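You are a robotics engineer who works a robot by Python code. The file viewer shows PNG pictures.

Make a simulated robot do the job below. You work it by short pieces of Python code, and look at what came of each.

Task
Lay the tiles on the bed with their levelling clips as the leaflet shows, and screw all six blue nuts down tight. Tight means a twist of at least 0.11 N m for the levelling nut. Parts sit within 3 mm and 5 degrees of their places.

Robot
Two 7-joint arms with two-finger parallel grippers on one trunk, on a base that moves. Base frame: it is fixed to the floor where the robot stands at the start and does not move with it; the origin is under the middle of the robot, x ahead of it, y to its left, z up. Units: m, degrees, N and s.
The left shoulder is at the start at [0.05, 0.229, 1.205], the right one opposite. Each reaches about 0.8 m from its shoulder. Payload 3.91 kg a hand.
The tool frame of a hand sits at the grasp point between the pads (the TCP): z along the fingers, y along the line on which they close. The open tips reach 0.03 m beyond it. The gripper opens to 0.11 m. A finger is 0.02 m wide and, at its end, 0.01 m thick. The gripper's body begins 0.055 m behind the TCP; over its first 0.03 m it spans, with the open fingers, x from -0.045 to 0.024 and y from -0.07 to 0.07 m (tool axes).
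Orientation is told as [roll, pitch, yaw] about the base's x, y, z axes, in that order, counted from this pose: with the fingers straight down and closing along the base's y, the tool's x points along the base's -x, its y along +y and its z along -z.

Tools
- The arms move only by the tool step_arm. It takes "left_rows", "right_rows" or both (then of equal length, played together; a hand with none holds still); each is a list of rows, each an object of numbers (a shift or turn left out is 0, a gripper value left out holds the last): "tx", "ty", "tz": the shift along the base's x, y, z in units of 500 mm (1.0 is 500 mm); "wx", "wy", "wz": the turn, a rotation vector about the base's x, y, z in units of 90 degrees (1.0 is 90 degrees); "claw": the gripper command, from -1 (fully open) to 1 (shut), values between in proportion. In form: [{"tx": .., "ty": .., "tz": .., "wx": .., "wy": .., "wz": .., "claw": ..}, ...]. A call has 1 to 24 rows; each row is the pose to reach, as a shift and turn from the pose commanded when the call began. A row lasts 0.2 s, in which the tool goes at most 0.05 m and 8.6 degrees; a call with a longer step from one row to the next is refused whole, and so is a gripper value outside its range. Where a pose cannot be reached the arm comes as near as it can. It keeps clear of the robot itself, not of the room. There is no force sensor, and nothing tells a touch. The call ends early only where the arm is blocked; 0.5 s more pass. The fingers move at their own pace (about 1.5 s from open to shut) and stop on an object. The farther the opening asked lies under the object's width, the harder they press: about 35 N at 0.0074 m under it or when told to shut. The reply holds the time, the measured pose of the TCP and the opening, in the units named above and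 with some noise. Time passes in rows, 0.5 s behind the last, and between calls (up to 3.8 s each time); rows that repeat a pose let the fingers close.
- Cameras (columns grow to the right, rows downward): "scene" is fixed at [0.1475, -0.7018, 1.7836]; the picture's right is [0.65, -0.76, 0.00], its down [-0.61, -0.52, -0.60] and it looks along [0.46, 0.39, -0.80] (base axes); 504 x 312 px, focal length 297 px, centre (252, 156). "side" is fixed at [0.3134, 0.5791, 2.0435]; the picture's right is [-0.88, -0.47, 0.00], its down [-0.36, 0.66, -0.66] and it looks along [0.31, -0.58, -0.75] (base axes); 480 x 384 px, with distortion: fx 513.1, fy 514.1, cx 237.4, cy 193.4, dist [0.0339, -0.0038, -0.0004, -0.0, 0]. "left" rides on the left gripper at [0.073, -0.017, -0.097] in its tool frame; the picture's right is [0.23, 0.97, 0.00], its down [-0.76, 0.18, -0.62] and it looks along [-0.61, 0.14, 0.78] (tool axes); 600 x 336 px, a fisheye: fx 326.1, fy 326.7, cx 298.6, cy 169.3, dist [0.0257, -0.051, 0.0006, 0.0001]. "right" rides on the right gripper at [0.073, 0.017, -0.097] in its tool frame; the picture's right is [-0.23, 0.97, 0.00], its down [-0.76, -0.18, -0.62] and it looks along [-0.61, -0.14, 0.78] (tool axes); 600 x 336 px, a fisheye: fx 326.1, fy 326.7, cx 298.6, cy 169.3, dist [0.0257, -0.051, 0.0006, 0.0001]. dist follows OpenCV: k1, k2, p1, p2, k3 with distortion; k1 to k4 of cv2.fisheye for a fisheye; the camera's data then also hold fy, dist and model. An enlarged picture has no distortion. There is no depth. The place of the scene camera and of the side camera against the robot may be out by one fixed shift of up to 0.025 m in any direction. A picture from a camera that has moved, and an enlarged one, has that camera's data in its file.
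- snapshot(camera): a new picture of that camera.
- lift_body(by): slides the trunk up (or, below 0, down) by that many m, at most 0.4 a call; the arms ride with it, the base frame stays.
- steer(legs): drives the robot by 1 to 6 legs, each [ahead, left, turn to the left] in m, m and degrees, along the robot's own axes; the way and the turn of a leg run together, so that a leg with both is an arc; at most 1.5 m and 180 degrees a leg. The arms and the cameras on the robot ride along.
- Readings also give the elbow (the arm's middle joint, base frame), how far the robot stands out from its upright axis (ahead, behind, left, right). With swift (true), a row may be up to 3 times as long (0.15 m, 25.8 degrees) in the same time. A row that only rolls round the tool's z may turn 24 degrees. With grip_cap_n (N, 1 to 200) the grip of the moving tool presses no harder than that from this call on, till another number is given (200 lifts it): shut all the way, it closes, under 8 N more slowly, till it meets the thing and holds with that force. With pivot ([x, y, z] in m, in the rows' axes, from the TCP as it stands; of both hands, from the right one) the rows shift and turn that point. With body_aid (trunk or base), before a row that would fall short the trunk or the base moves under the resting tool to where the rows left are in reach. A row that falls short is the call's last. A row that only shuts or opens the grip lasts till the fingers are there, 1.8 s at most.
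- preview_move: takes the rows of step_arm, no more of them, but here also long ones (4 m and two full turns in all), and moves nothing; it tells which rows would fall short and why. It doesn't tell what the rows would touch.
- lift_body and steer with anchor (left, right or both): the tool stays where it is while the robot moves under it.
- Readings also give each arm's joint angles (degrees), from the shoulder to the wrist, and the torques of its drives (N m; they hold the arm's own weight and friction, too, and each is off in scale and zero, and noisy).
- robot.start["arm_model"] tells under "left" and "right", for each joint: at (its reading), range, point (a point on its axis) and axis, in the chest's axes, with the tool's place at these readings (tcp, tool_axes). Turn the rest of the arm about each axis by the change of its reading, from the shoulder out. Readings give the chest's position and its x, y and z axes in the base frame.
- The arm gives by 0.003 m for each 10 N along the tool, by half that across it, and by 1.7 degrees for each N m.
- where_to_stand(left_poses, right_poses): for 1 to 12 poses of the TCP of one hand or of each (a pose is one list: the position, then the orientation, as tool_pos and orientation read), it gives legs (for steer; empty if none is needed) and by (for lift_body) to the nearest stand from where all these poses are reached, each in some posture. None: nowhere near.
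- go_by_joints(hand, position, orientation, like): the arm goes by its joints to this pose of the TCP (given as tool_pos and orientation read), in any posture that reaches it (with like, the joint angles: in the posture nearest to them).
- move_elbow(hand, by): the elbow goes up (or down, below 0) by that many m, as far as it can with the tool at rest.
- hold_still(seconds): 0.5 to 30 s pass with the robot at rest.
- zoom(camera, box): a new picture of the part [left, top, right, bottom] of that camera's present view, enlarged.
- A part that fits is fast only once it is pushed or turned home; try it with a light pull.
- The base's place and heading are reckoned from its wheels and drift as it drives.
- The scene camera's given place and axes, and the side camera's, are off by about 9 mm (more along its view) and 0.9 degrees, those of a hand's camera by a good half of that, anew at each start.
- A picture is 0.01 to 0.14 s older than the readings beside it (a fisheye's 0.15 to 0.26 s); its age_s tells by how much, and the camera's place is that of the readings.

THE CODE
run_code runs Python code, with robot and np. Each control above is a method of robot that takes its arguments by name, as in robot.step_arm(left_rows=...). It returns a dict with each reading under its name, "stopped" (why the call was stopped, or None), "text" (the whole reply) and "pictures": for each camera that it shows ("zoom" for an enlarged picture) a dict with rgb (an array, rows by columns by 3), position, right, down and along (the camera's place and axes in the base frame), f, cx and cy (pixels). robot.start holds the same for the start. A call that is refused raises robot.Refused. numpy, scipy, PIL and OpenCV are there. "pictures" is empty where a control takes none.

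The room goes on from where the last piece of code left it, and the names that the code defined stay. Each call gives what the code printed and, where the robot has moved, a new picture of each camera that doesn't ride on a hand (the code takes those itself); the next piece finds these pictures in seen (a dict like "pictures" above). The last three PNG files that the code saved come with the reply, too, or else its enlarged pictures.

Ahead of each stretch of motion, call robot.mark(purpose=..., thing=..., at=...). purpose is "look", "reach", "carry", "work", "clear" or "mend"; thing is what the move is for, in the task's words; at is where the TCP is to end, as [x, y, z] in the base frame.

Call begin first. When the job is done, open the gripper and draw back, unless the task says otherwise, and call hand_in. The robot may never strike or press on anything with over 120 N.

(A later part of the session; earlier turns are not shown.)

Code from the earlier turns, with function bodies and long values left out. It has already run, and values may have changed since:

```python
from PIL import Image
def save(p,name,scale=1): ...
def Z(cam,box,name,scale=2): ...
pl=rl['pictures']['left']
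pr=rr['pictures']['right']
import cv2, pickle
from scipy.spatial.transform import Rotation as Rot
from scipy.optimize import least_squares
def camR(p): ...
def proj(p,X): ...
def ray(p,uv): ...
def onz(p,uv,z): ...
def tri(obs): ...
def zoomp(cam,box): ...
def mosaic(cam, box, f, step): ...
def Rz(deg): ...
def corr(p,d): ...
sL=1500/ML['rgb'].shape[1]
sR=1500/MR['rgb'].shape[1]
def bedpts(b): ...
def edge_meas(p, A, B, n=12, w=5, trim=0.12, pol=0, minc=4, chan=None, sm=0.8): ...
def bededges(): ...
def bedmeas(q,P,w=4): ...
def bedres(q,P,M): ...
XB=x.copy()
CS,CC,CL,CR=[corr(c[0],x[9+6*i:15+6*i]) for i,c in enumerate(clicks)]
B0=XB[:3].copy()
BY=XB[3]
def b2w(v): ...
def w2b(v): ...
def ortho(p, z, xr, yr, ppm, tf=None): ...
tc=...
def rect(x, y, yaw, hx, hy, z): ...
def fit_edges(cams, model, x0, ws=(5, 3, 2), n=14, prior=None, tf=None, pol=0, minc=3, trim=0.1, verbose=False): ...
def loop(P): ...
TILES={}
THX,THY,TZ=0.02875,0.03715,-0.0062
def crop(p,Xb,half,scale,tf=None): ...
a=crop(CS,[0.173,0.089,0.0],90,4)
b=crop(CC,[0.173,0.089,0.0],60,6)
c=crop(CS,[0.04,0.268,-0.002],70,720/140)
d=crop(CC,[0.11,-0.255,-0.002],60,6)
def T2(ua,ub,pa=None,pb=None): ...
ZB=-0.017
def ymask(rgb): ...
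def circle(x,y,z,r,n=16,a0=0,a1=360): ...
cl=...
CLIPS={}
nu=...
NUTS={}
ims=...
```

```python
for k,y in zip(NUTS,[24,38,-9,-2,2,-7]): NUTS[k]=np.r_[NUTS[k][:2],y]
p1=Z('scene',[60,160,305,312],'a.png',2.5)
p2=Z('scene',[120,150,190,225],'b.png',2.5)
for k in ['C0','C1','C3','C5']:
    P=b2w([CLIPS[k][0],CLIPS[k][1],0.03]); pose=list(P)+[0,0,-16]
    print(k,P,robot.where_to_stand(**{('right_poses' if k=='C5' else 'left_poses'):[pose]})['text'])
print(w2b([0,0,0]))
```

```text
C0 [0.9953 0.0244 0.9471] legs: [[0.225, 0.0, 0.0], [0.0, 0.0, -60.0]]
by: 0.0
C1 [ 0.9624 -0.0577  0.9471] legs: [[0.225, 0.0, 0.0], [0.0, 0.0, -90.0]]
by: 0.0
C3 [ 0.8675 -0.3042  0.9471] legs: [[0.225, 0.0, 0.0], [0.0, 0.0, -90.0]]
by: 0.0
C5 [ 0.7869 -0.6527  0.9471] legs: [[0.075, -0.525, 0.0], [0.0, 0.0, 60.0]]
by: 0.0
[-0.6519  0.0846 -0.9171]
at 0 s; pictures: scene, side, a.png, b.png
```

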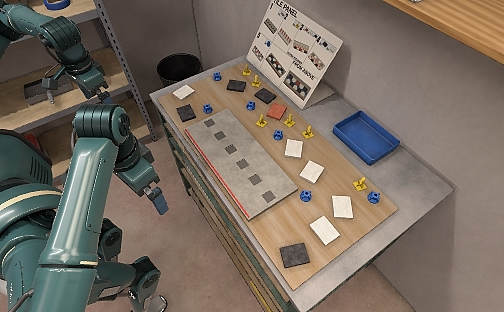

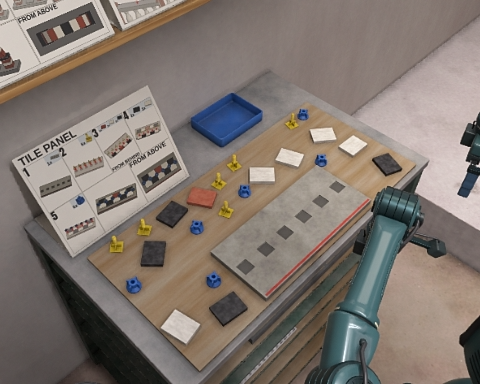

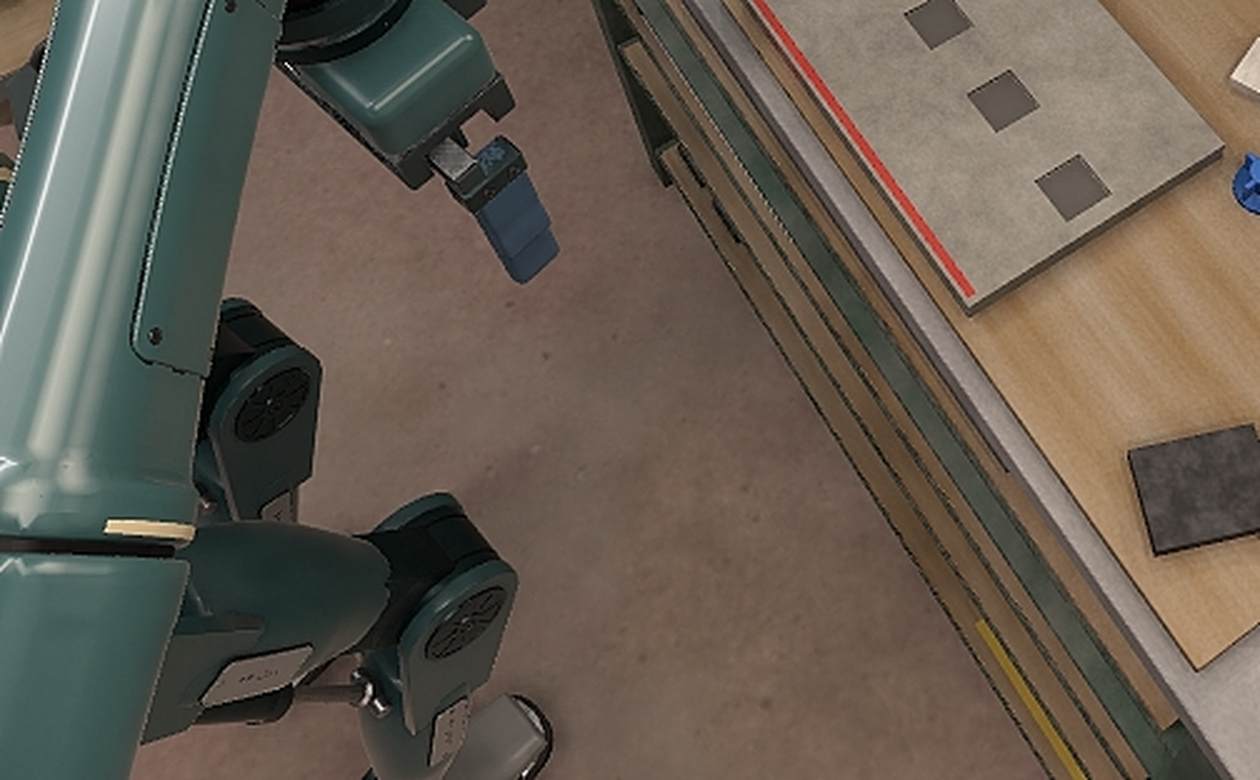

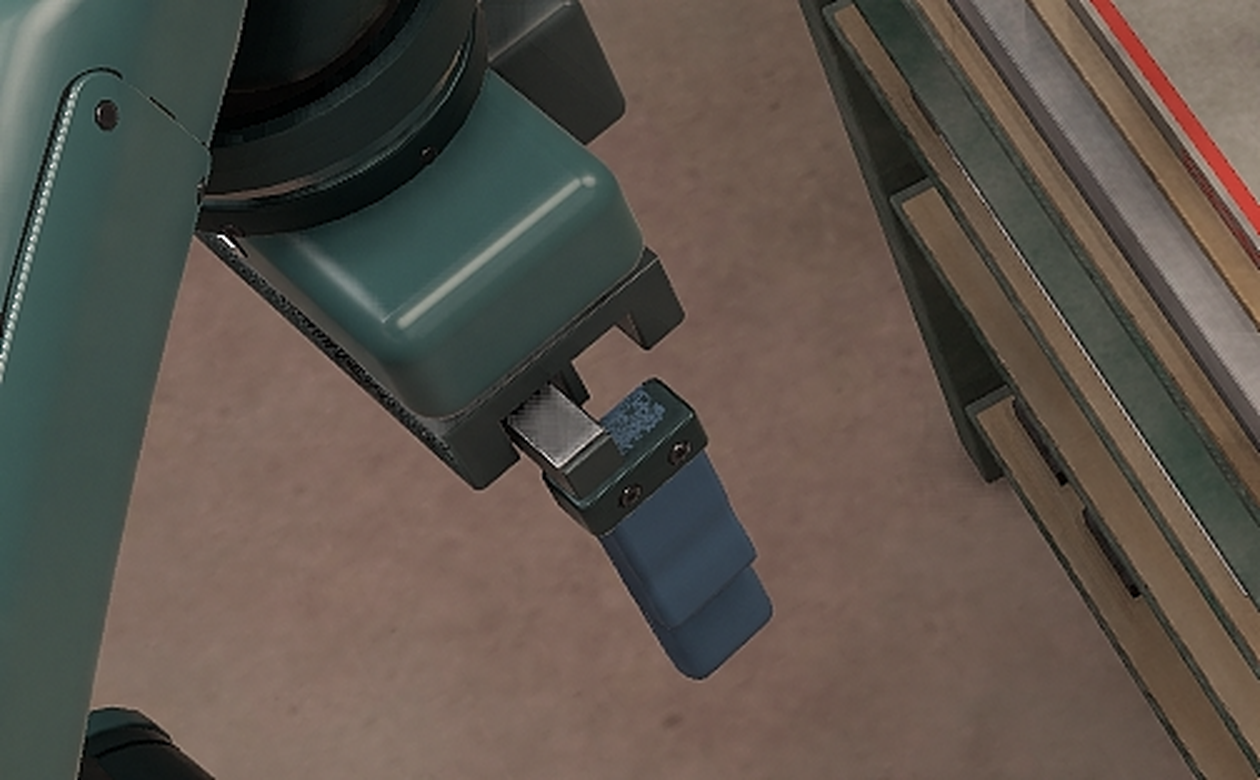

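```python
def sc(p): 
    return corr(p,XB[15:21])
q=sc(p1)
dL=ray(q,np.array((245,310))/2.5)[0]; dR=ray(q,np.array((432,508))/2.5)[0]; o=q['position']
for s in [0.08,0.1,0.12,0.14,0.16]:
    print(s,o+dL*(s-o[1])/dL[1],o+dR*(-s-o[1])/dR[1])
for u in [(518,578),(508,650)]:
    d=ray(q,np.array(u)/2.5)[0]
    for y in [-0.14,-0.17,-0.2]: print(u,o+d*(y-o[1])/d[1])
print('foot',onz(q,np.array((550,735))/2.5,0.03),onz(q,np.array((550,735))/2.5,0.1))
# bench front
print('corner',w2b(tri([(CS,np.array((1251,233))/0.6),(CR,np.array((1,1)))])[0]) if 0 else '')
print(w2b(onz(CS,np.array([(1251,233),(420,1030)])/0.6,B0[2]-0.023)))
print(w2b(tri([(CL,np.array((1393,626))/sL),(CR,np.array((1232,191))/sR)])[0]))
print('drawer',w2b(tri([(CL,np.array((1137,452))/sL),(CS,np.array((617,893))/0.6)])[0]),tri([(CL,np.array((1137,452))/sL),(CS,np.array((617,893))/0.6)])[1])
print('foot of bench',w2b(onz(q,np.array((668,185))/2.5,0.0)))
Image.fromarray(np.vstack([robot.zoom(camera='right',box=[100,0,400,170])['pictures']['zoom']['rgb'],robot.zoom(camera='left',box=[250,0,450,170])['pictures']['zoom']['rgb']])).save('a.png')
p3=Z('scene',[100,210,200,312],'b.png',2.5)
```

```text
0.08 [0.169  0.08   0.6296] [ 0.1663 -0.08    0.4573]
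0.1 [0.1692 0.1    0.6002] [ 0.1662 -0.1     0.4998]
0.12 [0.1693 0.12   0.5709] [ 0.1661 -0.12    0.5423]
0.14 [0.1694 0.14   0.5416] [ 0.166  -0.14    0.5848]
0.16 [0.1696 0.16   0.5123] [ 0.166  -0.16    0.6273]
(518, 578) [ 0.1767 -0.14    0.3532]
(518, 578) [ 0.176  -0.17    0.4294]
(518, 578) [ 0.1753 -0.2     0.5055]
(508, 650) [ 0.1292 -0.14    0.2429]
(508, 650) [ 0.131 -0.17   0.325]
(508, 650) [ 0.1329 -0.2     0.4071]
foot [[ 0.0985 -0.1604  0.03  ]] [[ 0.1011 -0.1821  0.1   ]]
corner 
[[-0.124  -0.5049 -0.023 ]
 [-0.1221  0.4773 -0.023 ]]
[-0.1336  0.4979 -0.0228]
drawer [-0.1031  0.2742 -0.168 ] [np.float64(3.679945180663318e-05), np.float64(3.679945180671073e-05)]
foot of bench [[-0.1118  0.4821 -0.9171]]
at 0 s; pictures: a.png, b.png
```

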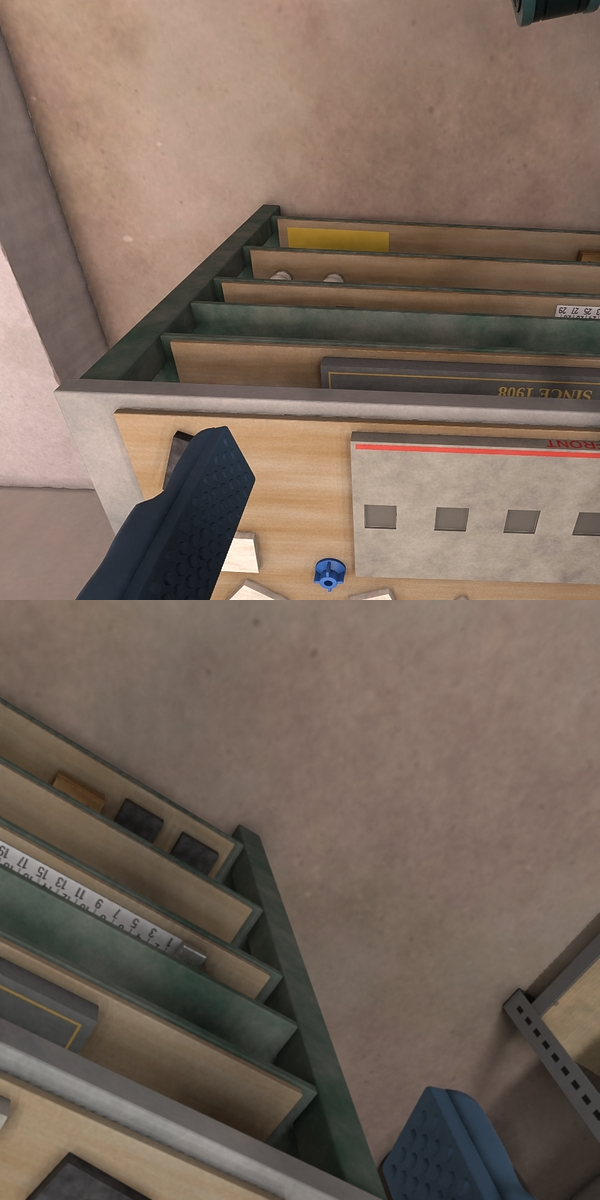

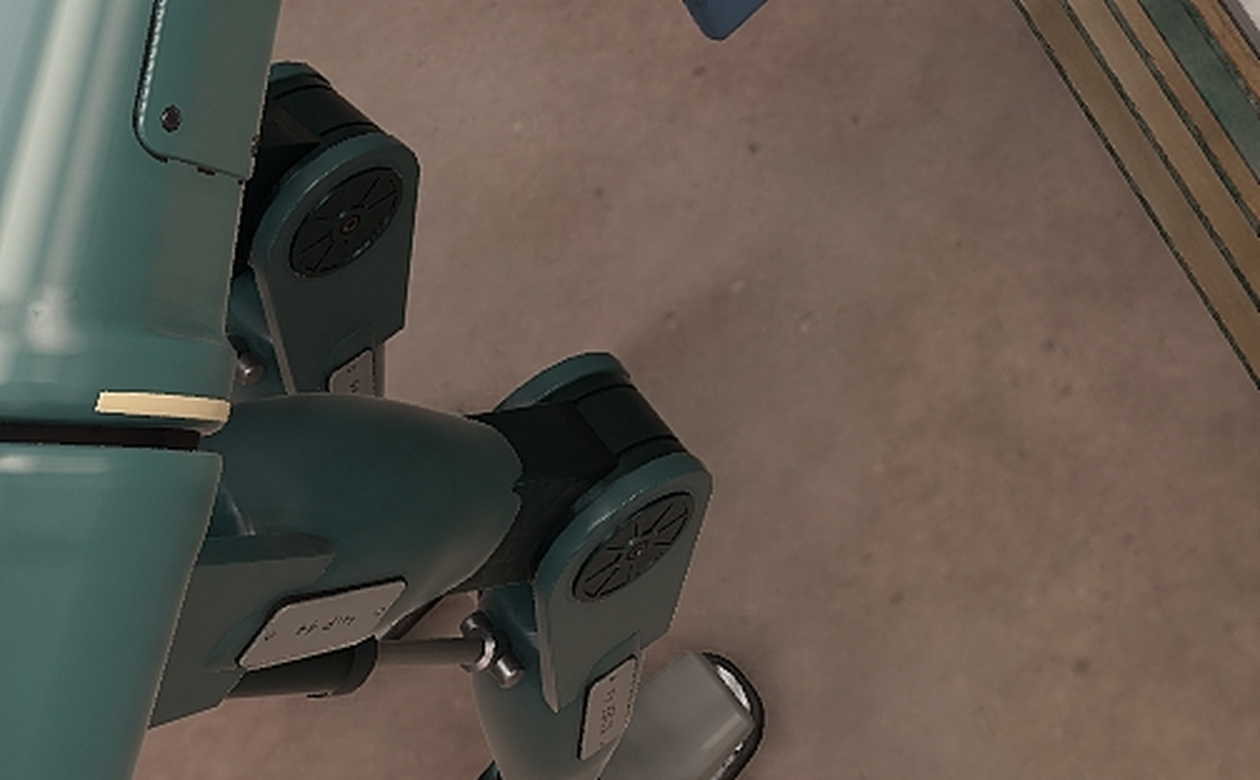

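```python
for xx in [0.05,0.1,0.14,0.17,0.2,0.23,0.26,0.29,0.32]:
    L=list(b2w([xx,0.27,0.03]))+[0,0,-16]; R_=list(b2w([xx,-0.22,0.03]))+[0,0,-16]
    r=robot.where_to_stand(left_poses=[L],right_poses=[R_])
    legs=r.get('legs'); 
    print(xx,r['text'].replace('\n',' '), w2b([legs[0][0],legs[0][1],0])[:2] if legs else None)
```

```text
0.05 legs: [[0.15, -0.15, 0.0], [0.0, 0.0, -15.0]] by: 0.0 [-0.4664 -0.0183]
0.1 legs: [[0.225, 0.0, 0.0], [0.0, 0.0, -15.0]] by: -0.1 [-0.4356  0.1466]
0.14 legs: [[0.225, 0.0, 0.0], [0.0, 0.0, -15.0]] by: -0.1 [-0.4356  0.1466]
0.17 legs: [[0.225, 0.0, 0.0], [0.0, 0.0, -15.0]] by: -0.1 [-0.4356  0.1466]
0.2 legs: None by: None None
0.23 legs: None by: None None
0.26 legs: None by: None None
0.29 legs: None by: None None
0.32 legs: None by: None None
at 0 s; pictures: scene, side
```

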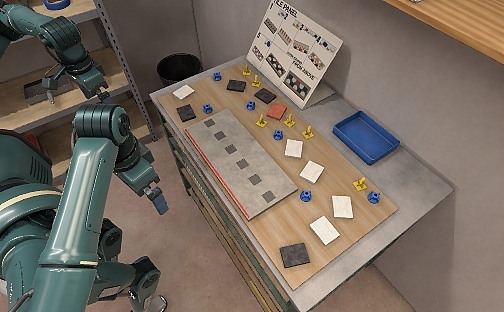

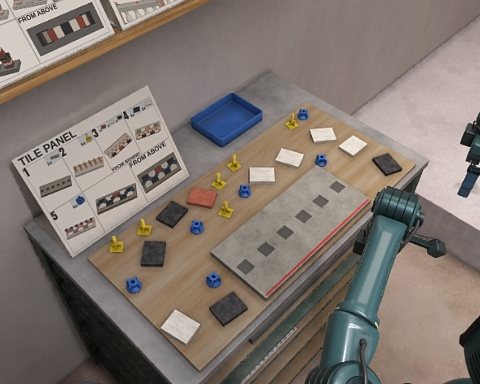

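```python
AM=robot.start['arm_model']
R0=np.diag([-1.,1,-1])
def ori2R(o): return Rot.from_euler('xyz',o,degrees=True).as_matrix()@R0
def R2ori(R): return Rot.from_matrix(R@R0.T).as_euler('xyz',degrees=True)
def fk(h,q,elbow=False):
    m=AM[h]; R=np.eye(3); t=np.zeros(3)
    for i in range(7):
        ax=np.array(m['axis'][i]); ax/=np.linalg.norm(ax); pt=np.array(m['point'][i])
        if i==3: el=R@pt+t
        Ri=Rot.from_rotvec(ax*np.radians(q[i]-m['at'][i])).as_matrix()
        t=t+R@(pt-Ri@pt); R=R@Ri
    p=R@np.array(m['tcp'])+t; Rt=R@np.array(m['tool_axes']).T
    return (p,Rt,el) if elbow else (p,Rt)
def ik(h,p,R,q0,wq=0.002):
    lo,hi=np.array(AM[h]['range']).T
    def f(q):
        pp,RR=fk(h,q); return np.r_[(pp-p)*1000,np.degrees(Rot.from_matrix(RR@R.T).as_rotvec())*3,(q-q0)*wq]
    s=least_squares(f,np.clip(q0,lo+1.01,hi-1.01),bounds=(lo+1,hi-1)); return s.x,np.linalg.norm(s.fun[:3]),np.linalg.norm(s.fun[3:6])/3
q0L=np.array(AM['left']['at']); q0R=np.array(AM['right']['at'])
for xr in [-0.38,-0.36,-0.345]:
    print('xr',xr)
    for k,h,P,z in [('C0','left',CLIPS['C0'],0.036),('C1','left',CLIPS['C1'],0.036),('C3','left',CLIPS['C3'],0.036),('C4','right',CLIPS['C4'],0.036),('C5','right',CLIPS['C5'],0.036),('K2','left',TILES['K2'],0.015),('R','left',TILES['R'],0.015),('N5','right',NUTS['N5'],0.022),('N0','left',NUTS['N0'],0.022)]:
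        p=np.array([P[0]-xr,P[1]-0.0,B0[2]+z-1.2047])
        q,e,eo=ik(h,p,R0,q0L if h=='left' else q0R); print('  ',k,q.round(0),round(e,1),round(eo,1))
p3=Z('scene',[0,90,180,312],'b.png',2.5)
```

```text
xr -0.38
   C0 [  85.   27.  -96.   31.  -90.   75. -171.] 22.9 10.3
   C1 [  85.   18.  -92.   25.  -90.   80. -171.] 9.8 4.0
   C3 [  84.  -15.  -89.    8.  -94.   81. -158.] 8.9 3.2
   C4 [ -65.  146.   48.   93.  -72.   33. -132.] 144.2 30.3
   C5 [  85.   23.  -93.   29.  -90.   80. -171.] 11.1 4.9
   K2 [  82.    4.  -92.   13.  -90.   82. -171.] 0.2 0.1
   R [  84.   -2. -101.   20.  -82.   81. -158.] 0.0 0.0
   N5 [  84.   29.  -96.   33.  -90.   75. -171.] 19.5 9.0
   N0 [  88.   52. -102.   63.  -85.   77. -169.] 0.0 0.0
xr -0.36
   C0 [  85.   30.  -95.   34.  -90.   77. -171.] 16.1 7.5
   C1 [  84.   20.  -91.   29.  -90.   83. -171.] 2.2 1.0
   C3 [  85.  -15. -100.    8.  -82.   84. -157.] 0.3 0.1
   C4 [ -65.  146.   48.   94.  -72.   35. -130.] 133.6 28.9
   C5 [  85.   25.  -92.   33.  -90.   82. -171.] 4.2 1.9
   K2 [  85.   16. -101.   37.  -83.   79. -159.] 0.0 0.0
   R [  86.    7. -102.   39.  -83.   79. -148.] 0.0 0.0
   N5 [  84.   32.  -95.   37.  -90.   77. -171.] 13.0 6.3
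   N0 [  89.   56. -103.   70.  -86.   77. -166.] 0.0 0.0
xr -0.345
   C0 [  85.   32.  -94.   37.  -90.   79. -171.] 11.4 5.6
   C1 [  87.   24. -100.   37.  -83.   81. -168.] 0.0 0.0
   C3 [  87.   -4. -101.   32.  -82.   82. -145.] 0.0 0.0
   C4 [ -65.  146.   49.   95.  -73.   35. -129.] 126.1 27.8
   C5 [  79.   27.  -75.   37. -104.   88. -171.] 0.0 0.0
   K2 [  86.   20. -101.   47.  -84.   78. -154.] 0.0 0.0
   R [  86.   11. -102.   48.  -84.   78. -143.] 0.0 0.0
   N5 [  84.   34.  -94.   40.  -90.   79. -171.] 8.7 4.4
   N0 [  89.   59. -103.   75.  -87.   77. -164.] 0.0 0.0
at 0 s; pictures: b.png
```

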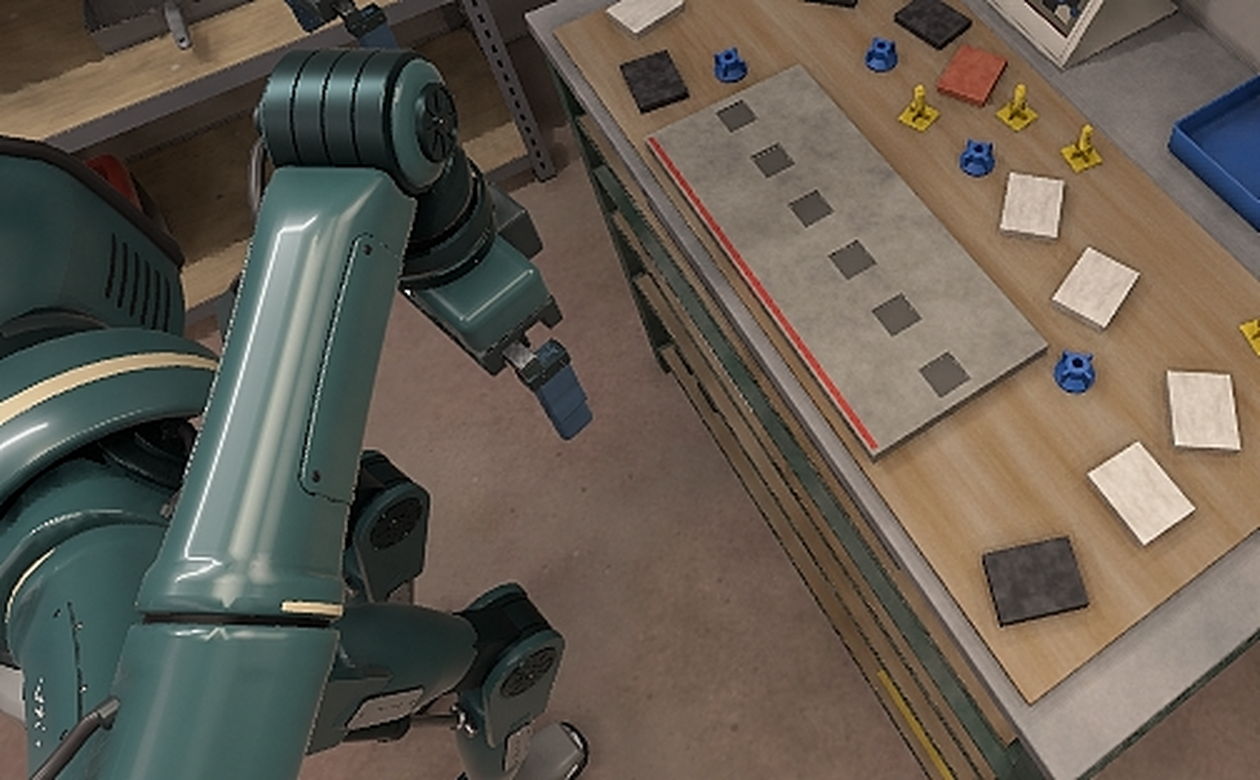

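```python
FL1=zoomp('left',[85,80,185,180]); FL2=zoomp('left',[380,130,480,230]); FR1=zoomp('right',[115,130,215,230]); FR2=zoomp('right',[420,75,520,175])
def bright(rgb,g=0.6): return (255*(rgb/255.)**g).astype(np.uint8)
Image.fromarray(bright(np.vstack([np.hstack([FL1['rgb'],FL2['rgb']]),np.hstack([FR1['rgb'],FR2['rgb']])]))).resize((1500,1500),Image.LANCZOS).save('a.png')
for p in (FL1,FL2,FR1,FR2): print(p['position'],p['right'],p['along'],p['f'],p['cx'],p['cy'])
print(robot.start['left_tool_pos'],robot.start['left_orientation'])
for nm,u1,u2 in [('leaf bottom right',(393,291),(708,262))]:
    print(nm,w2b(tri([(CS,np.array(u1)/0.6),(CC,np.array(u2)/0.8)])[0]))
s0=corr(robot.start['pictures']['side'],XB[9:15]); c0=corr(robot.start['pictures']['scene'],XB[15:21])
print(w2b(tri([(s0,(148,85)),(c0,(343,41))])[0]),w2b(tri([(s0,(73,257)),(c0,(246,58))])[0]))
```

```text
[ 0.2792 -0.0134  1.3062] [-0.2291  0.9734 -0.001 ] [ 0.6071  0.142  -0.7818] 1394.6 1105.1 503.6
[ 0.2792 -0.0134  1.3062] [-0.2291  0.9734 -0.001 ] [ 0.6071  0.142  -0.7818] 1608.3 -409.8 239.4
[ 0.1772 -0.3161  1.3382] [0.2275 0.9737 0.001 ] [ 0.6077 -0.1411 -0.7816] 1596.9 1017.9 239.5
[ 0.1772 -0.3161  1.3382] [0.2275 0.9737 0.001 ] [ 0.6077 -0.1411 -0.7816] 1338.9 -521.8 524.4
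[0.3519, 0.0032, 1.2076] [0.1, 0.0, 0.1]
leaf bottom right [ 0.3606  0.0641 -0.0247]
[0.5039 0.0652 0.2373] [ 0.358   0.4803 -0.0214]
at 0 s; pictures: a.png
```

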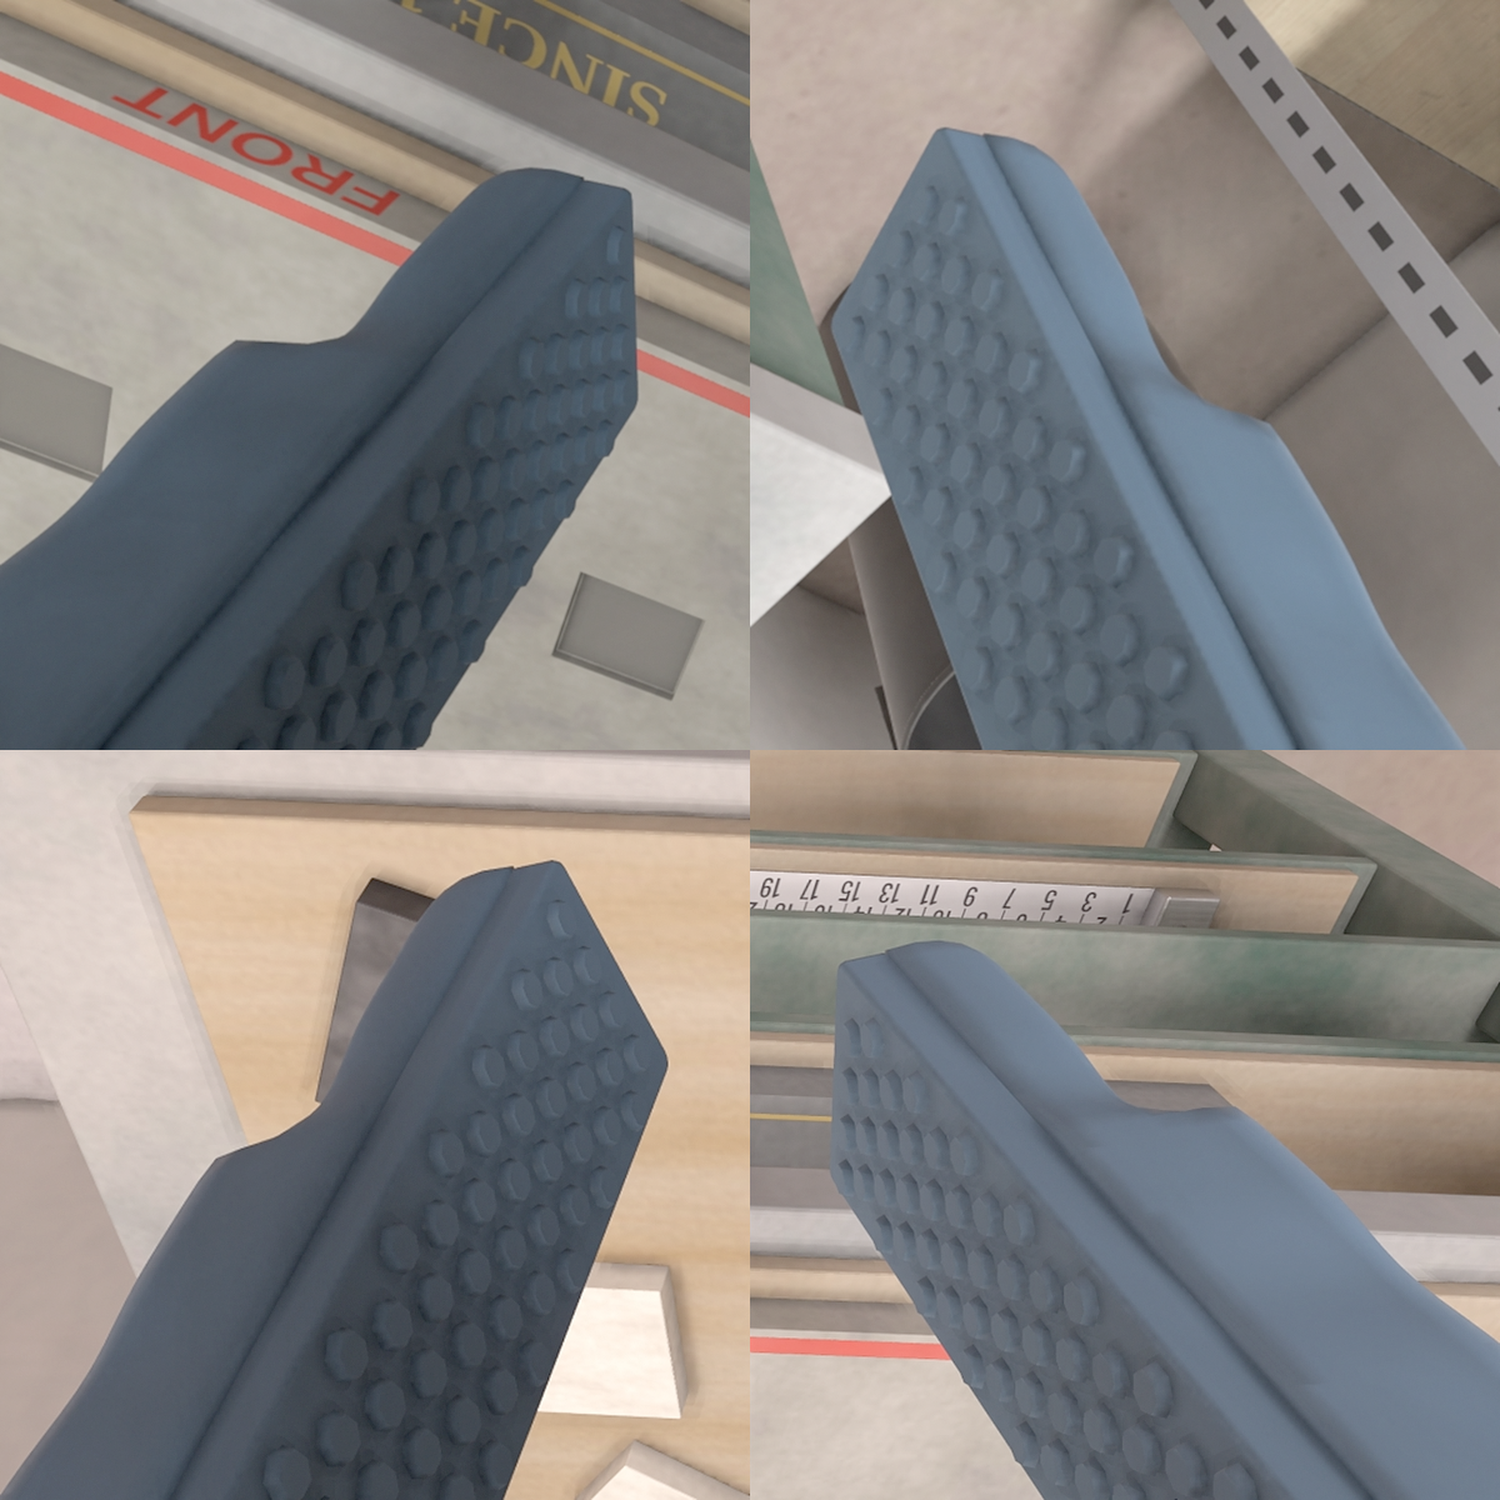

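```python
def nomcam(h):
    # nominal camera pose in the tool frame, from the start data
    p=pl if h=='left' else pr
    Rt=ori2R(robot.start[h+'_orientation']); pt=np.array(robot.start[h+'_tool_pos'])
    return Rt.T@(p['position']-pt),Rt.T@camR(p)
for h in ('left','right'): print(nomcam(h))
def tocam(p,pos,R):
    q=dict(p); q['position']=np.array(pos); q['right'],q['down'],q['along']=R[:,0],R[:,1],R[:,2]; return q
tipobs={'left':[(FL1,(632,190),1,-1),(FL1,(637,405),-1,-1),(FL2,(188,126),1,1),(FL2,(81,322),-1,1)],'right':[(FR1,(560,109),1,-1),(FR1,(669,313),-1,-1),(FR2,(88,213),1,1),(FR2,(81,430),-1,1)]}
for h in tipobs:
    pos,R=nomcam(h)
    for p,u,sx,sy in tipobs[h]:
        q=tocam(p,pos,R); d=ray(q,np.array(u)/1.25)[0]; print(h,sx,sy,pos+d*(sy*0.055-pos[1])/d[1],pos+d*(0.03-pos[2])/d[2])
print(robot.start['text'])
```

```text
(array([ 0.0727, -0.0163, -0.0986]), array([[ 0.2274, -0.7612, -0.6073],
       [ 0.9738,  0.1795,  0.1396],
       [ 0.0028, -0.6232,  0.7821]]))
(array([ 0.0724,  0.0174, -0.0969]), array([[-0.2258, -0.7612, -0.6079],
       [ 0.9742, -0.1771, -0.1401],
       [-0.001 , -0.6238,  0.7816]]))
left 1 -1 [ 0.0115 -0.055   0.0133] [ 0.0024 -0.0608  0.03  ]
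left -1 -1 [-0.0057 -0.055   0.0127] [-0.0179 -0.061   0.03  ]
left 1 1 [0.0016 0.055  0.0301] [0.0016 0.0549 0.03  ]
left -1 1 [-0.0185  0.055   0.0303] [-0.0183  0.0548  0.03  ]
right 1 -1 [ 0.0025 -0.055   0.0324] [ 0.0038 -0.0536  0.03  ]
right -1 -1 [-0.0181 -0.055   0.0323] [-0.0165 -0.0537  0.03  ]
right 1 1 [0.016  0.055  0.0085] [0.0045 0.0627 0.03  ]
right -1 1 [-0.0008  0.055   0.0079] [-0.0162  0.0629  0.03  ]
time_s: 0.0
left_tool_pos: [0.3519, 0.0032, 1.2076]
left_orientation: [0.1, 0.0, 0.1]
left_width: 0.11
left_joint angles: [115.6, 16.2, -82.1, 99.6, -62.9, 99.8, -92.4]
left_joint torques: [10.82, 1.63, 5.75, -2.46, -0.05, -0.06, -0.1]
left_elbow: [0.3242, 0.2965, 1.3382]
right_tool_pos: [0.2496, -0.3336, 1.2413]
right_orientation: [0.0, 0.0, -0.1]
right_width: 0.1099
right_joint angles: [21.4, 117.3, 15.6, 124.6, -45.9, 103.4, -141.5]
right_joint torques: [3.03, 7.21, 3.72, -3.96, -0.04, 0.01, -0.02]
right_elbow: [0.0166, -0.5021, 1.3519]
trunk travel left (down, up): [-0.425, 0.078]
robot x, y, heading: [-0.0014, -0.0042, -0.1]
stands out: [0.401, 0.295, 0.35, 0.576]
chest position: [0.0001, -0.0008, 1.2047]
chest axes: [[1.0, 0.0, 0.0], [0.0, 1.0, 0.0], [0.0, 0.0, 1.0]]
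at 0 s; pictures: none, as the robot has not moved
```

```python
print(w2b(onz(CS,np.array([(1230,540),(1340,583),(1340,440),(1240,370)])/0.6,0.0)))
print(w2b(onz(pr,np.array([(106,112),(83,2),(125,10),(135,95)]),0.0)))
print('rack',w2b(onz(pl,np.array([(437,114)]),0.0)), w2b(onz(c0,np.array([(157,138)]),0.0)))
p3=Z('side',[330,60,480,384],'b.png',2.5)
```

```text
[[-0.1178 -0.9398 -0.9171]
 [-0.2587 -0.9802 -0.9171]
 [-0.1374 -1.2008 -0.9171]
 [ 0.0321 -1.2176 -0.9171]]
[[ 0.3423 -1.1314 -0.9171]
 [-0.2495 -1.1427 -0.9171]
 [-0.1732 -0.9128 -0.9171]
 [ 0.2512 -0.9317 -0.9171]]
rack [[-0.0902  1.0697 -0.9171]] [[-0.089   1.0771 -0.9171]]
at 0 s; pictures: b.png
```

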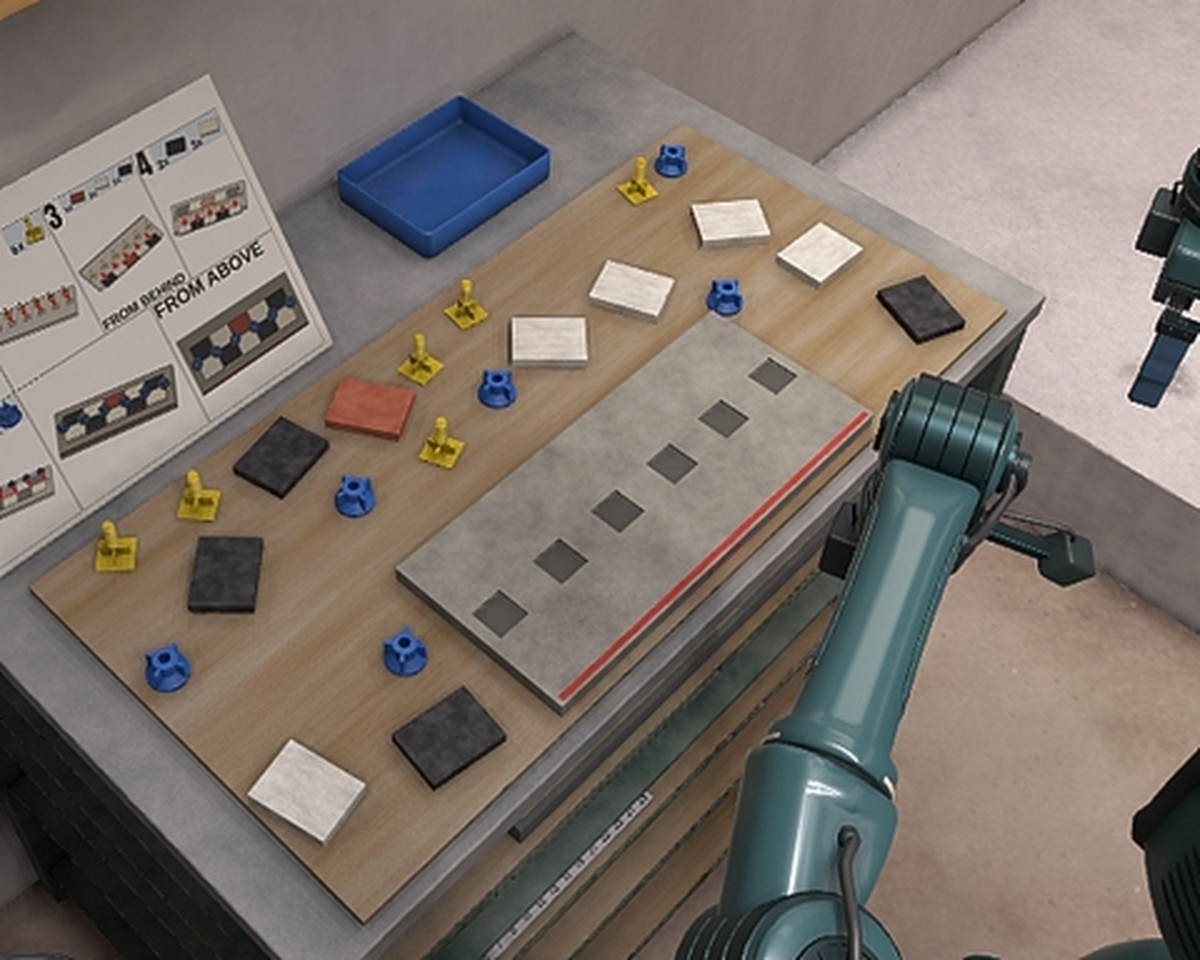

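```python
tg=b2w([-0.352,-0.015,0])[:2]; th=np.radians(BY)
A=np.array([[np.sin(th),-(1-np.cos(th))],[1-np.cos(th),np.sin(th)]])/th
al=np.linalg.solve(A,tg); print(tg,al)
endtcp=np.r_[tg,0]+Rz(BY)@np.array(robot.start['left_tool_pos'])
robot.mark(purpose='reach',thing='levelling clips',at=[float(v) for v in endtcp])
r=robot.steer(legs=[[float(al[0]),float(al[1]),float(BY)]]); print(r['text']); last=r
```

```text
[ 0.2609 -0.1783] [ 0.2841 -0.1408]
time_s: 6.4
left_tool_pos: [0.5519, -0.205, 1.2074]
left_orientation: [-0.1, 0.1, -12.7]
left_width: 0.11
left_joint angles: [115.6, 16.2, -82.1, 99.6, -62.9, 99.8, -92.4]
left_joint torques: [10.95, 1.74, 5.53, -2.76, 0.08, -0.07, -0.1]
left_elbow: [0.5858, 0.0887, 1.3366]
right_tool_pos: [0.3764, -0.5106, 1.2417]
right_orientation: [0.1, 0.1, -12.6]
right_width: 0.1099
right_joint angles: [21.4, 117.3, 15.6, 124.6, -45.9, 103.4, -141.5]
right_joint torques: [3.06, 7.1, 3.64, -3.94, -0.01, 0.0, -0.02]
right_elbow: [0.1096, -0.622, 1.3492]
trunk travel left (down, up): [-0.425, 0.078]
robot x, y, heading: [0.2049, -0.1301, -12.6]
stands out: [0.401, 0.295, 0.35, 0.576]
chest position: [0.2066, -0.1309, 1.2049]
chest axes: [[0.9754, -0.2206, 0.0], [0.2206, 0.9754, 0.0], [0.0, 0.0, 1.0]]
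stopped in leg 1: the robot was blocked (the scanner: something stands in the base's way); the commanded pose is now the measured one
at 6 s; pictures: scene, side
```

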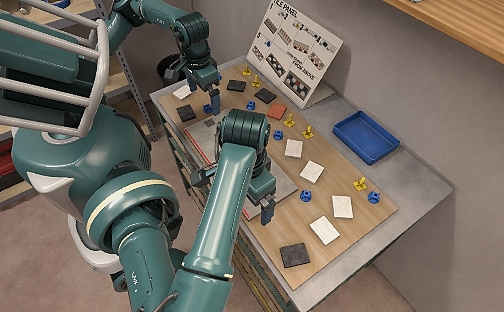

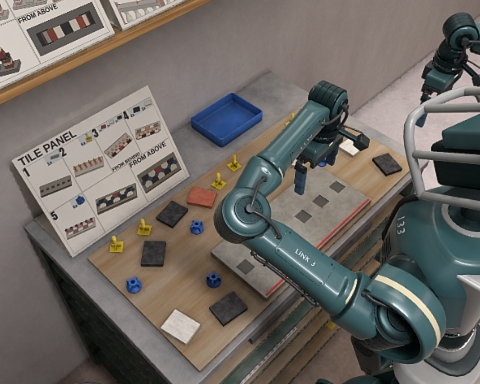

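```python
def inframe(p,T):
    # picture with its camera pose replaced: T=(pos,R)
    q=dict(p); q['position']=T[0]; R=T[1]; q['right'],q['down'],q['along']=R[:,0],R[:,1],R[:,2]; return q
ident=lambda v:np.asarray(v,float)
def snap(h): 
    p=robot.snapshot(camera=h)['pictures'][h]; p['f32']=p['rgb'].astype(np.float32); return p
sl=snap('left'); sr=snap('right')
def draw(p,E,col=(0,255,0),scale=2,tf=ident,im=None):
    if im is None: im=cv2.resize(p['rgb'],None,fx=scale,fy=scale,interpolation=cv2.INTER_CUBIC)
    for e in E:
        t=np.linspace(0,1,12)[:,None]; uv=proj(p,tf(e[0]+(e[1]-e[0])*t))*scale-0.5
        if np.abs(uv).max()>2e4: continue
        cv2.polylines(im,[(uv*16).astype(np.int32)],False,col,1,cv2.LINE_AA,4)
    return im
PB=bedpts(np.r_[0,0,0,0,XB[4:9]])
EB=[(PB[a],PB[b]) for a,b in bededges()]
ET=[e for k,t in TILES.items() for e in loop(rect(t[0],t[1],t[2],THX,THY,TZ))]
Image.fromarray(np.vstack([draw(sl,EB+ET,tf=b2w),draw(sr,EB+ET,tf=b2w)])).save('a.png')
print(w2b([0.2066,-0.1309,0]))
```

```text
[-0.4172  0.0157 -0.9171]
at 6 s; pictures: a.png
```

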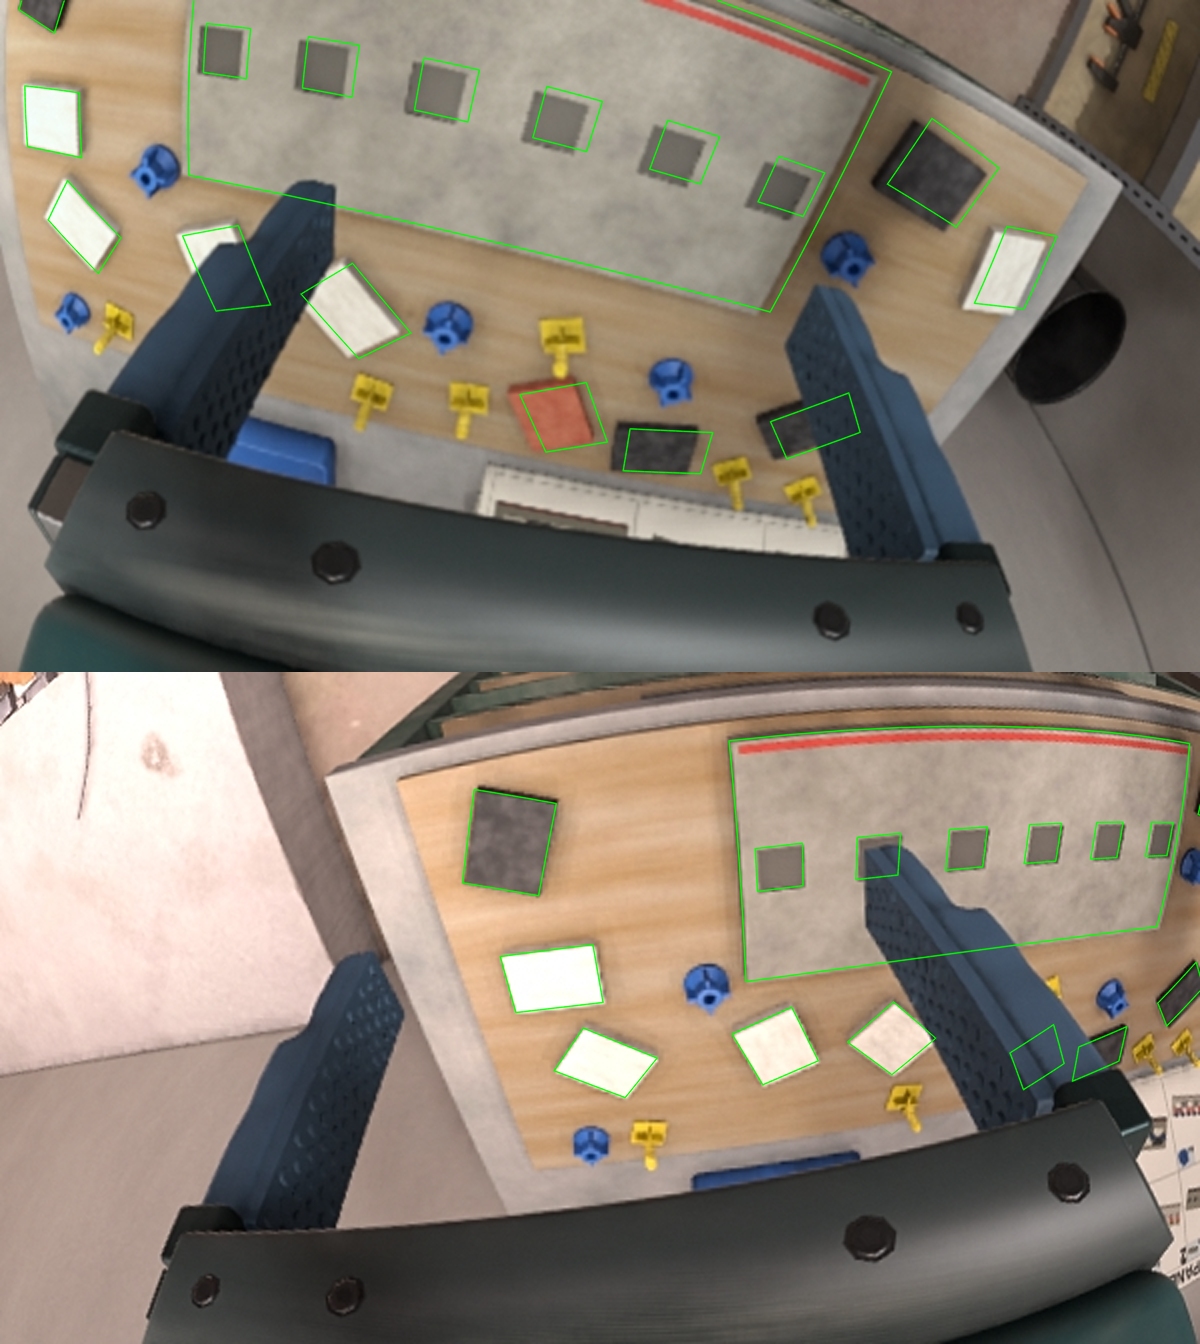

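```python
BODY={'left':np.array([(0,290),(15,245),(35,195),(80,198),(80,218),(250,255),(470,268),(500,272),(520,336),(0,336)],float),
      'right':np.array([(600,290),(585,230),(565,195),(515,200),(515,218),(350,250),(125,272),(80,266),(70,336),(600,336)],float)}
def prep(p,h,full):
    p['f32']=p['rgb'].astype(np.float32); f=cv2.GaussianBlur(p['f32'],(0,0),1.0); r,g,bl=f[...,0],f[...,1],f[...,2]
    p['blue']=(bl-r)/(bl+r+20)>0.10; p['yel']=((g-bl)/(g+bl+10)>0.38)&(g/(r+1)>0.72)
    H,W=r.shape; body=np.zeros((H,W),np.uint8)
    if p is full: cv2.fillPoly(body,[BODY[h].astype(np.int32)],1)
    else:
        fb=full['body']; gy,gx=np.mgrid[0:H:8,0:W:8]; d=ray(p,np.c_[gx.ravel(),gy.ravel()]); uv=proj(full,full['position']+d)
        v=fb[np.clip(uv[:,1].astype(int),0,335),np.clip(uv[:,0].astype(int),0,599)]
        body=cv2.resize(v.reshape(gx.shape).astype(np.uint8),(W,H),interpolation=cv2.INTER_NEAREST)
    p['body']=body>0
    p['mask']=cv2.dilate((p['blue']|p['yel']|p['body']).astype(np.uint8),np.ones((3,3) if p is full else (9,9),np.uint8))>0
    return p
def view(h,boxes=None):
    full=robot.snapshot(camera=h)['pictures'][h]; prep(full,h,full)
    if boxes is None: boxes=[[x,y,x+150,y+150] for y in (0,130) for x in (0,150,300,450)]
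    zs=[prep(zoomp(h,b),h,full) for b in boxes]
    return dict(h=h,full=full,zs=zs,pos=np.array(full['position']),R=camR(full),read={k:v for k,v in last.items() if k not in('pictures','text')})
def meas_edges(p,E,w,step=0.004,maskkey='mask',minc=3,chan=None,trim=0.0015):
    M=[]; H,W=p['rgb'].shape[:2]; R=camR(p)
    for ei,e in enumerate(E):
        A,B=e[0],e[1]; L=np.linalg.norm(B-A); mid=A+(B-A)*np.linspace(0,1,9)[:,None]
        c=(mid-p['position'])@R
        if (c[:,2]<0.01).all(): continue
        uv=proj(p,mid[c[:,2]>0.01])
        if uv[:,0].max()<0 or uv[:,0].min()>W or uv[:,1].max()<0 or uv[:,1].min()>H: continue
        for t,u,nr in edge_meas(p,A,B,n=int(np.clip(L/step,2,60)),w=w,trim=min(0.3,trim/L),pol=e[2] if len(e)>2 else 0,minc=minc,chan=chan):
            if ((A+(B-A)*t-p['position'])@R)[2]<0.01: continue
            if maskkey and p[maskkey][int(np.clip(u[1],0,H-1)),int(np.clip(u[0],0,W-1))]: continue
            M.append((ei,t,u,nr))
    return M
def localise(v,E,T0,stages=((0,9),(0,5),(0,2.5),(1,4),(1,2.5)),prior=(0.01,0.02)):
    T=(np.array(T0[0]),np.array(T0[1])); A=np.array([e[0] for e in E]); B=np.array([e[1] for e in E])
    for lev,w in stages:
        ims=[v['full']] if lev==0 else v['zs']; Ms=[]
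        for p in ims:
            M=meas_edges(inframe(p,T),E,w)
            if M:
                ei=np.array([m[0] for m in M]); t=np.array([m[1] for m in M])
                Ms.append((p,A[ei]+(B[ei]-A[ei])*t[:,None],np.array([m[2] for m in M]),np.array([m[3] for m in M])))
        def TT(x): return (T[0]+x[:3],Rot.from_rotvec(x[3:]).as_matrix()@T[1])
        def raw(x): return np.concatenate([((proj(inframe(p,TT(x)),X)-u)*n).sum(1) for p,X,u,n in Ms])
        def res(x):
            t=TT(x); return np.r_[raw(x),(t[0]-T0[0])/prior[0]*0.3,Rot.from_matrix(t[1]@T0[1].T).as_rotvec()/prior[1]*0.3]
        s=least_squares(res,np.zeros(6),loss='cauchy',f_scale=0.2*w,x_scale=[1e-3]*3+[3e-3]*3); r=raw(s.x); T=TT(s.x)
    cov=np.linalg.inv(s.jac.T@s.jac)*0.3**2
    v['Tb']=T; v['cov']=cov; v['q']=(len(r),round(float(np.median(np.abs(r))),2),np.sqrt(np.diag(cov))[:3].round(5))
    return T
def guess(v): return (w2b(v['pos']),Rz(BY).T@v['R'])
EBp=[(a,b,1 if i>=4 else 0) for i,(a,b) in enumerate(EB)]
VIEWS=[]
for h in ('left','right'):
    v=view(h); T=localise(v,EBp+ET,guess(v)); print(h,v['q'],T[0],T[0]-guess(v)[0],np.degrees(Rot.from_matrix(T[1]@guess(v)[1].T).as_rotvec())); v['stance']=1; VIEWS.append(v)
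Image.fromarray(np.vstack([draw(inframe(v['full'],v['Tb']),EB+ET) for v in VIEWS])).save('a.png')
```

```text
left (1157, 0.13, array([0., 0., 0.])) [-0.1423  0.0236  0.3905] [-0.0057  0.0056  0.0015] [-0.102  -0.0791  0.6676]
right (1030, 0.12, array([0.0001, 0.    , 0.0001])) [-0.2231 -0.2899  0.421 ] [-0.0005  0.0003 -0.0006] [-0.2168  0.1101  0.0019]
at 6 s; pictures: a.png
```

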